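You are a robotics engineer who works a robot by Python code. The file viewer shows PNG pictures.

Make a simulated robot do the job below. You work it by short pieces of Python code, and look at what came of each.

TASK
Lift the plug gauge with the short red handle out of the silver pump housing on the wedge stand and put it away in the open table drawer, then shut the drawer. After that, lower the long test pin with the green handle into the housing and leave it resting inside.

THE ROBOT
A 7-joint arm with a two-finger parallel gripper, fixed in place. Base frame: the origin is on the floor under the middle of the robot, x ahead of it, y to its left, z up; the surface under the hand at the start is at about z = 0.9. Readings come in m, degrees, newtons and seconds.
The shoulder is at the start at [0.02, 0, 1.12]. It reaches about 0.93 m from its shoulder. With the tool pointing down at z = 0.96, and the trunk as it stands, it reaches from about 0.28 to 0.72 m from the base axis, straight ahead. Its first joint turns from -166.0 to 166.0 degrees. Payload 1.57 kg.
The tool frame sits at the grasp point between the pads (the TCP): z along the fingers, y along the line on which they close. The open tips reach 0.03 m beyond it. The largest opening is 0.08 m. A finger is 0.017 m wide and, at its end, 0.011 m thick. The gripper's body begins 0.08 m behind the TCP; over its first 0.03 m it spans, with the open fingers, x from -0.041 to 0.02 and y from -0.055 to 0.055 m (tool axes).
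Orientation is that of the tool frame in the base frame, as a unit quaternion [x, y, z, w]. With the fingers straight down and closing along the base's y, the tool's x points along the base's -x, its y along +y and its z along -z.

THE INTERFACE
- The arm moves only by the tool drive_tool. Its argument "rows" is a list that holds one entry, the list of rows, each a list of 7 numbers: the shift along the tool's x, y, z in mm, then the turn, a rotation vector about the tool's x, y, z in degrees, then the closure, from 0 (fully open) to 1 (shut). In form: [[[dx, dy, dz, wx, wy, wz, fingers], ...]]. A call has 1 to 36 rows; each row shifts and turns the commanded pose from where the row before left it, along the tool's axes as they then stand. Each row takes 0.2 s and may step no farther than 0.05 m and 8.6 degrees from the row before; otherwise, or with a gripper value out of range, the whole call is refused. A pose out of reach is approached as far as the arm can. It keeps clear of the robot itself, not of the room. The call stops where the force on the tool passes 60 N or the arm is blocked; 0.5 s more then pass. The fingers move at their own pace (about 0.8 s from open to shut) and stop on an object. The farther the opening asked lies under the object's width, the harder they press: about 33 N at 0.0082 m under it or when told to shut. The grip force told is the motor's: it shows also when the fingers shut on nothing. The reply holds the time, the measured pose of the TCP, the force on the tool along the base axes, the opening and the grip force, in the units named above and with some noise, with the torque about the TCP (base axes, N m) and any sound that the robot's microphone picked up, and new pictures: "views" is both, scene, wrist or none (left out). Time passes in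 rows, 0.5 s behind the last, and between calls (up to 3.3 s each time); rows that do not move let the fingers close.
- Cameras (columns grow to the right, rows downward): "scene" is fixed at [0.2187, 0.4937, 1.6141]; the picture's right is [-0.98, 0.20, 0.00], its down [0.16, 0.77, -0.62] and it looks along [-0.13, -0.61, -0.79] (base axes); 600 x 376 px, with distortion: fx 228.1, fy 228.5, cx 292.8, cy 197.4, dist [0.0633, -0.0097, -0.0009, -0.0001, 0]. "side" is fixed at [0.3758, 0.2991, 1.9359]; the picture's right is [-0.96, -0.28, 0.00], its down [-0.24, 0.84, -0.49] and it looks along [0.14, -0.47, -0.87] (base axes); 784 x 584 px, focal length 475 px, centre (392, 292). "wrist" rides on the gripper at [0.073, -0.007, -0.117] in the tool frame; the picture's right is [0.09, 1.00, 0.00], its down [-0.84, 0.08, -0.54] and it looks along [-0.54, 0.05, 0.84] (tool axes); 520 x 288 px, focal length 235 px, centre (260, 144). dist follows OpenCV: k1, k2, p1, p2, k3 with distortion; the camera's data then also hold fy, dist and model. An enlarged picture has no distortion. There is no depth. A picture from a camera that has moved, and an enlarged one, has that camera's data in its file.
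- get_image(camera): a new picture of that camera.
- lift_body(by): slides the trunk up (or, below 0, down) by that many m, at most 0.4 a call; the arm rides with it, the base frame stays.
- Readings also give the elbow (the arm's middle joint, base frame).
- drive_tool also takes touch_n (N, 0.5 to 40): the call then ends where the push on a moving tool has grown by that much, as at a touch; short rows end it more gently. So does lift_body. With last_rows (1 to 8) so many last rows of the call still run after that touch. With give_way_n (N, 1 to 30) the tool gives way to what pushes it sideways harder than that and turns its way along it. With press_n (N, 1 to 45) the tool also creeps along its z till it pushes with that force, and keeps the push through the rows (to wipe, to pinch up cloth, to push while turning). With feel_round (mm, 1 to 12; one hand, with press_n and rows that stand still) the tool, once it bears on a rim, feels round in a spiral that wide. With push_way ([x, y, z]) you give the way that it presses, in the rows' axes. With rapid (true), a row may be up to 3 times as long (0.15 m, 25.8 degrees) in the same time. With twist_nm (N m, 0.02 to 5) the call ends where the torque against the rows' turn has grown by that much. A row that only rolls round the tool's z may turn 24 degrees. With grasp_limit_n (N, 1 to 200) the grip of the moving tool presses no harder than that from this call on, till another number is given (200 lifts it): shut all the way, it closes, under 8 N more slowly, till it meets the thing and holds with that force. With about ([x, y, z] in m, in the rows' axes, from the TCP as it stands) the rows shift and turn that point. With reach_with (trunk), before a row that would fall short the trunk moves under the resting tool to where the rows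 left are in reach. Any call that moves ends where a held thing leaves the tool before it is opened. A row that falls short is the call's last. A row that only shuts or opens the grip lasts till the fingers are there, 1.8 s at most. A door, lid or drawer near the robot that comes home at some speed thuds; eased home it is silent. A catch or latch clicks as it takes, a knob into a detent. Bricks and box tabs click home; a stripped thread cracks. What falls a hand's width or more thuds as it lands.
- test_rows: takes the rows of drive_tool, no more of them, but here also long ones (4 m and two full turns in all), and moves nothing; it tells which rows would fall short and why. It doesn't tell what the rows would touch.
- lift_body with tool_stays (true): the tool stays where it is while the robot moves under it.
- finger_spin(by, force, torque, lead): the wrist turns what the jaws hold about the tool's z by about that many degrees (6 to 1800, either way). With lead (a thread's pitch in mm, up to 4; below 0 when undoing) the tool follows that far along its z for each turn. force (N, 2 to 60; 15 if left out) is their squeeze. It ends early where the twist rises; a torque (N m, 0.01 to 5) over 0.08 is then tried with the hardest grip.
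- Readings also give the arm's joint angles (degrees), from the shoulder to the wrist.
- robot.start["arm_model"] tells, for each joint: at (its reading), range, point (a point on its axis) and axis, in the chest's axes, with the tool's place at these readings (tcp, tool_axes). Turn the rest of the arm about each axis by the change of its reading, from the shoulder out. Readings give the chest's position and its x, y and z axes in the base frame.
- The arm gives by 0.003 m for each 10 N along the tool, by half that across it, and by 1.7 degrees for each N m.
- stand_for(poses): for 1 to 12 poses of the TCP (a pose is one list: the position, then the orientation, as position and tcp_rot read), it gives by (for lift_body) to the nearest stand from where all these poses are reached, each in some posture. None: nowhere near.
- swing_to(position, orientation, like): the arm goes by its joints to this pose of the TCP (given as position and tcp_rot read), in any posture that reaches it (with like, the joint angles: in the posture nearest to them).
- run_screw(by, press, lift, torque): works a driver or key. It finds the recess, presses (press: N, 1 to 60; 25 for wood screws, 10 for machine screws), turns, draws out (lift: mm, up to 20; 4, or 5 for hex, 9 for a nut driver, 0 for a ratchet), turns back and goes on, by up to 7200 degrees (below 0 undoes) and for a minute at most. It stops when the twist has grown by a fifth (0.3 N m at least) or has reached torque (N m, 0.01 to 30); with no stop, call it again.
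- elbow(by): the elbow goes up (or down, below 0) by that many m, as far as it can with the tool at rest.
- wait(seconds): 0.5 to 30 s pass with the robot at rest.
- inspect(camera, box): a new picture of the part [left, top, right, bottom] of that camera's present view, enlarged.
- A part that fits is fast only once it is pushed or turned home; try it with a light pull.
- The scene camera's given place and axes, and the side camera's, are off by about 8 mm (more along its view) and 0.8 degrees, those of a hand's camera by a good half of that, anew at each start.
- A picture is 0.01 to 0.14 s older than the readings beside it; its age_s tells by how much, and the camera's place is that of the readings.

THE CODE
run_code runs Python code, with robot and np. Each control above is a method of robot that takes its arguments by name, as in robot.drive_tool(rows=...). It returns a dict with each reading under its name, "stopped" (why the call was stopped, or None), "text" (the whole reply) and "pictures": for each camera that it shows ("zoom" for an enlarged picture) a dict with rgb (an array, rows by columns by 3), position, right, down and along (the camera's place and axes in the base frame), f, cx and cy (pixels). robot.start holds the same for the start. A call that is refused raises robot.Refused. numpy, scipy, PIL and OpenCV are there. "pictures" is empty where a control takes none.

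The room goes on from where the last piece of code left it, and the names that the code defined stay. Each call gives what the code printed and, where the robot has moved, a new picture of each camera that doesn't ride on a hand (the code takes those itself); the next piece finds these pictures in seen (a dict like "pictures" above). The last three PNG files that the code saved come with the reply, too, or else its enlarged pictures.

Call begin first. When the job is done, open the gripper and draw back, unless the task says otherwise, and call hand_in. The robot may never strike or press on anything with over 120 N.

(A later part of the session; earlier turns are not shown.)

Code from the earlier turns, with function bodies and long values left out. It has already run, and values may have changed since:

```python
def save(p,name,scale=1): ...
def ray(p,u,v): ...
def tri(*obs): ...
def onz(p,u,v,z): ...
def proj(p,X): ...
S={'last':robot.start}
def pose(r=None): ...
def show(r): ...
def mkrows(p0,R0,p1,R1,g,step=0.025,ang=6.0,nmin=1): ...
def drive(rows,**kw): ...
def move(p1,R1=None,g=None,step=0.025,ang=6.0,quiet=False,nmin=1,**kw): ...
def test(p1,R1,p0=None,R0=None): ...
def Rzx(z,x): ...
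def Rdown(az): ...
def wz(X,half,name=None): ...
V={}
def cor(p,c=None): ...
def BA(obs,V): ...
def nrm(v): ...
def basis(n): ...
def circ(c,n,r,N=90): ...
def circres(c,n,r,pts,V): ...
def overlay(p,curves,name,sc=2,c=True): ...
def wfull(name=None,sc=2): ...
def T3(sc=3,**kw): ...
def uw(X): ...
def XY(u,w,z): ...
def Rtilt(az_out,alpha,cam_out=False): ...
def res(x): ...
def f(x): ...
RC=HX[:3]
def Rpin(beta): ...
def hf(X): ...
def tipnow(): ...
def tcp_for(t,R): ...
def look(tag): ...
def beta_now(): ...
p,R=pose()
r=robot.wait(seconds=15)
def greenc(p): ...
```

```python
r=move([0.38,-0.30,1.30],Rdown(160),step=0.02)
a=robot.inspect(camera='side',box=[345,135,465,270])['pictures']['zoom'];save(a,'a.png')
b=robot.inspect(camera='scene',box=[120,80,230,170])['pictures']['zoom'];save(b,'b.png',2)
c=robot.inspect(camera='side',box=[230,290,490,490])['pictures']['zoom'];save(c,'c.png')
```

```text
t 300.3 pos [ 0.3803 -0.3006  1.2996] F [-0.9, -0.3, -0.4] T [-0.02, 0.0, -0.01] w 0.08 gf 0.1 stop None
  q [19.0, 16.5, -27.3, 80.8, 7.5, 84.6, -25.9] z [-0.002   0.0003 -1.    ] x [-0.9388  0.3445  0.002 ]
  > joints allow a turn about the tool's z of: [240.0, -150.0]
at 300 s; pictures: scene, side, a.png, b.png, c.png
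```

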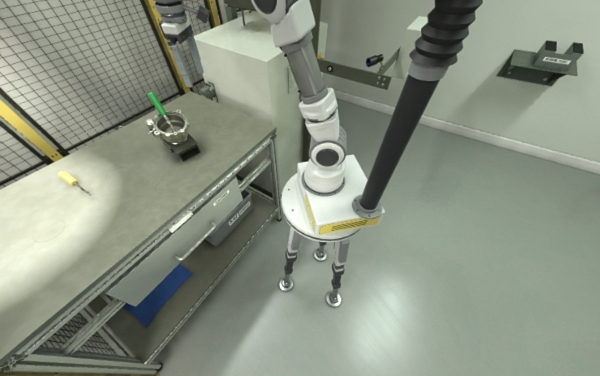

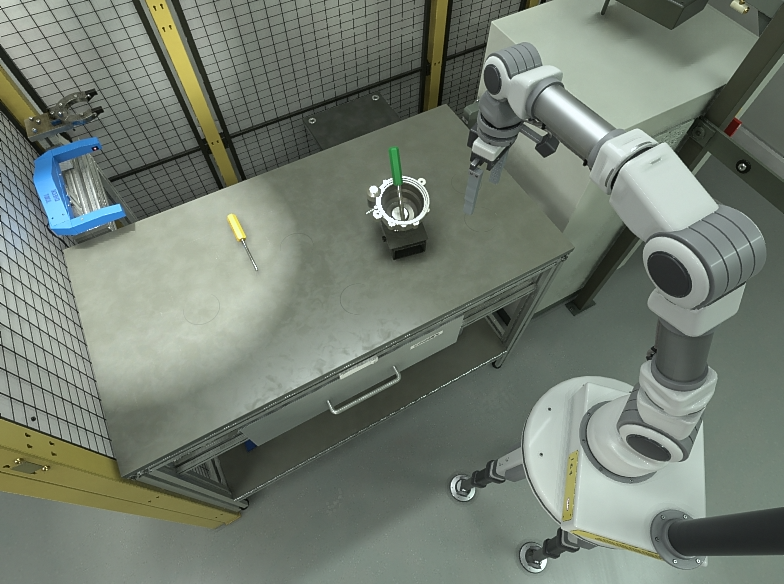

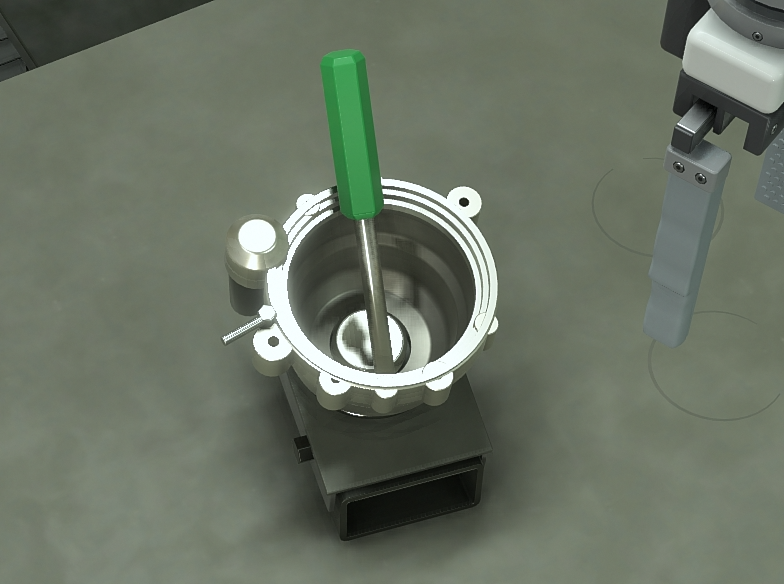

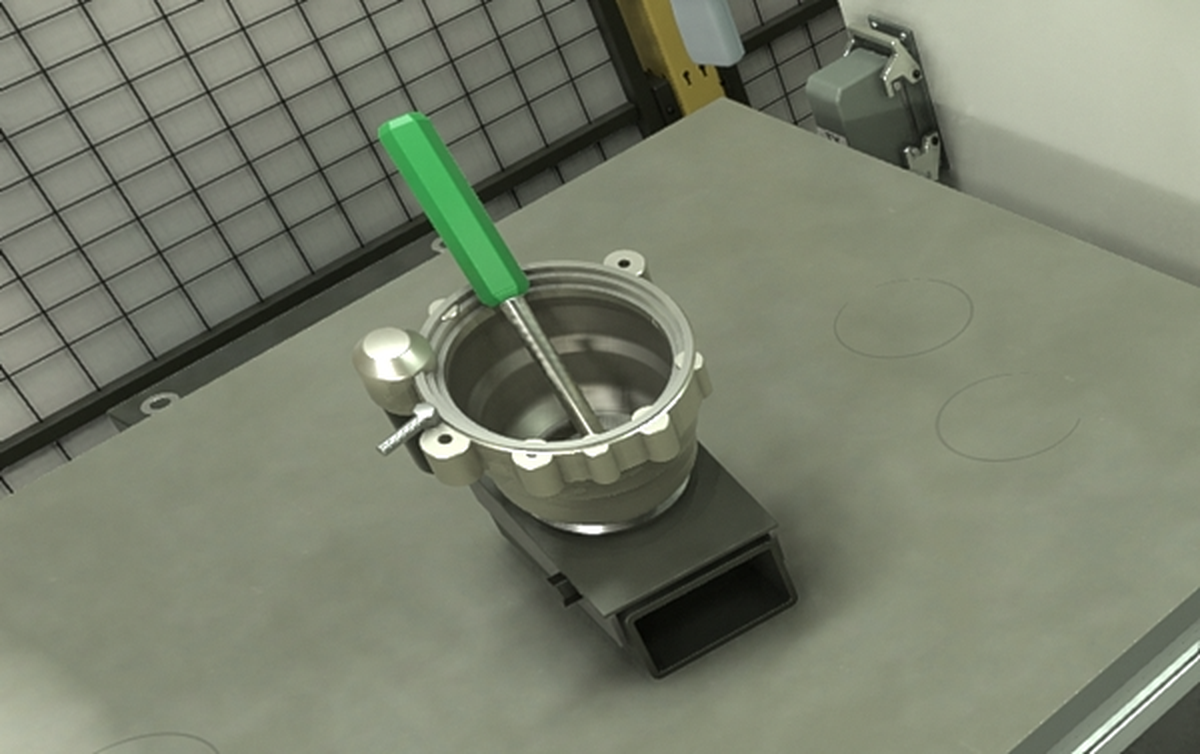

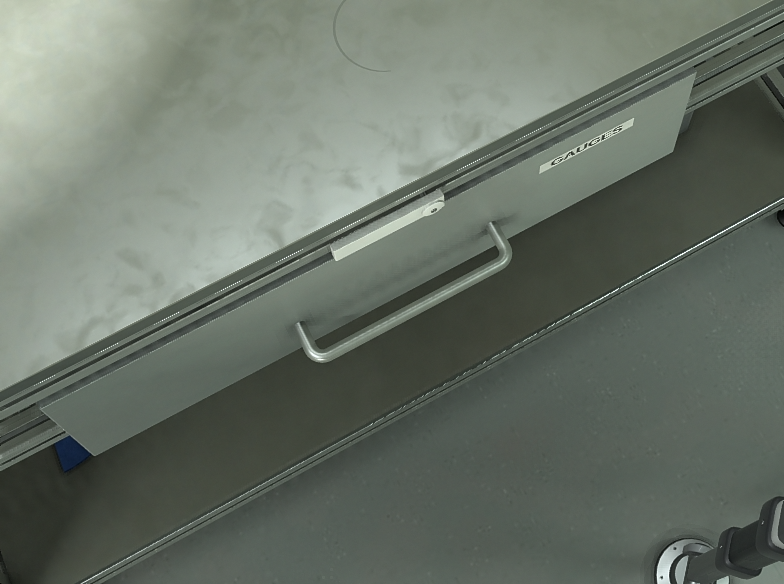

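Request:
hand_in()

```text
Handed in.
```

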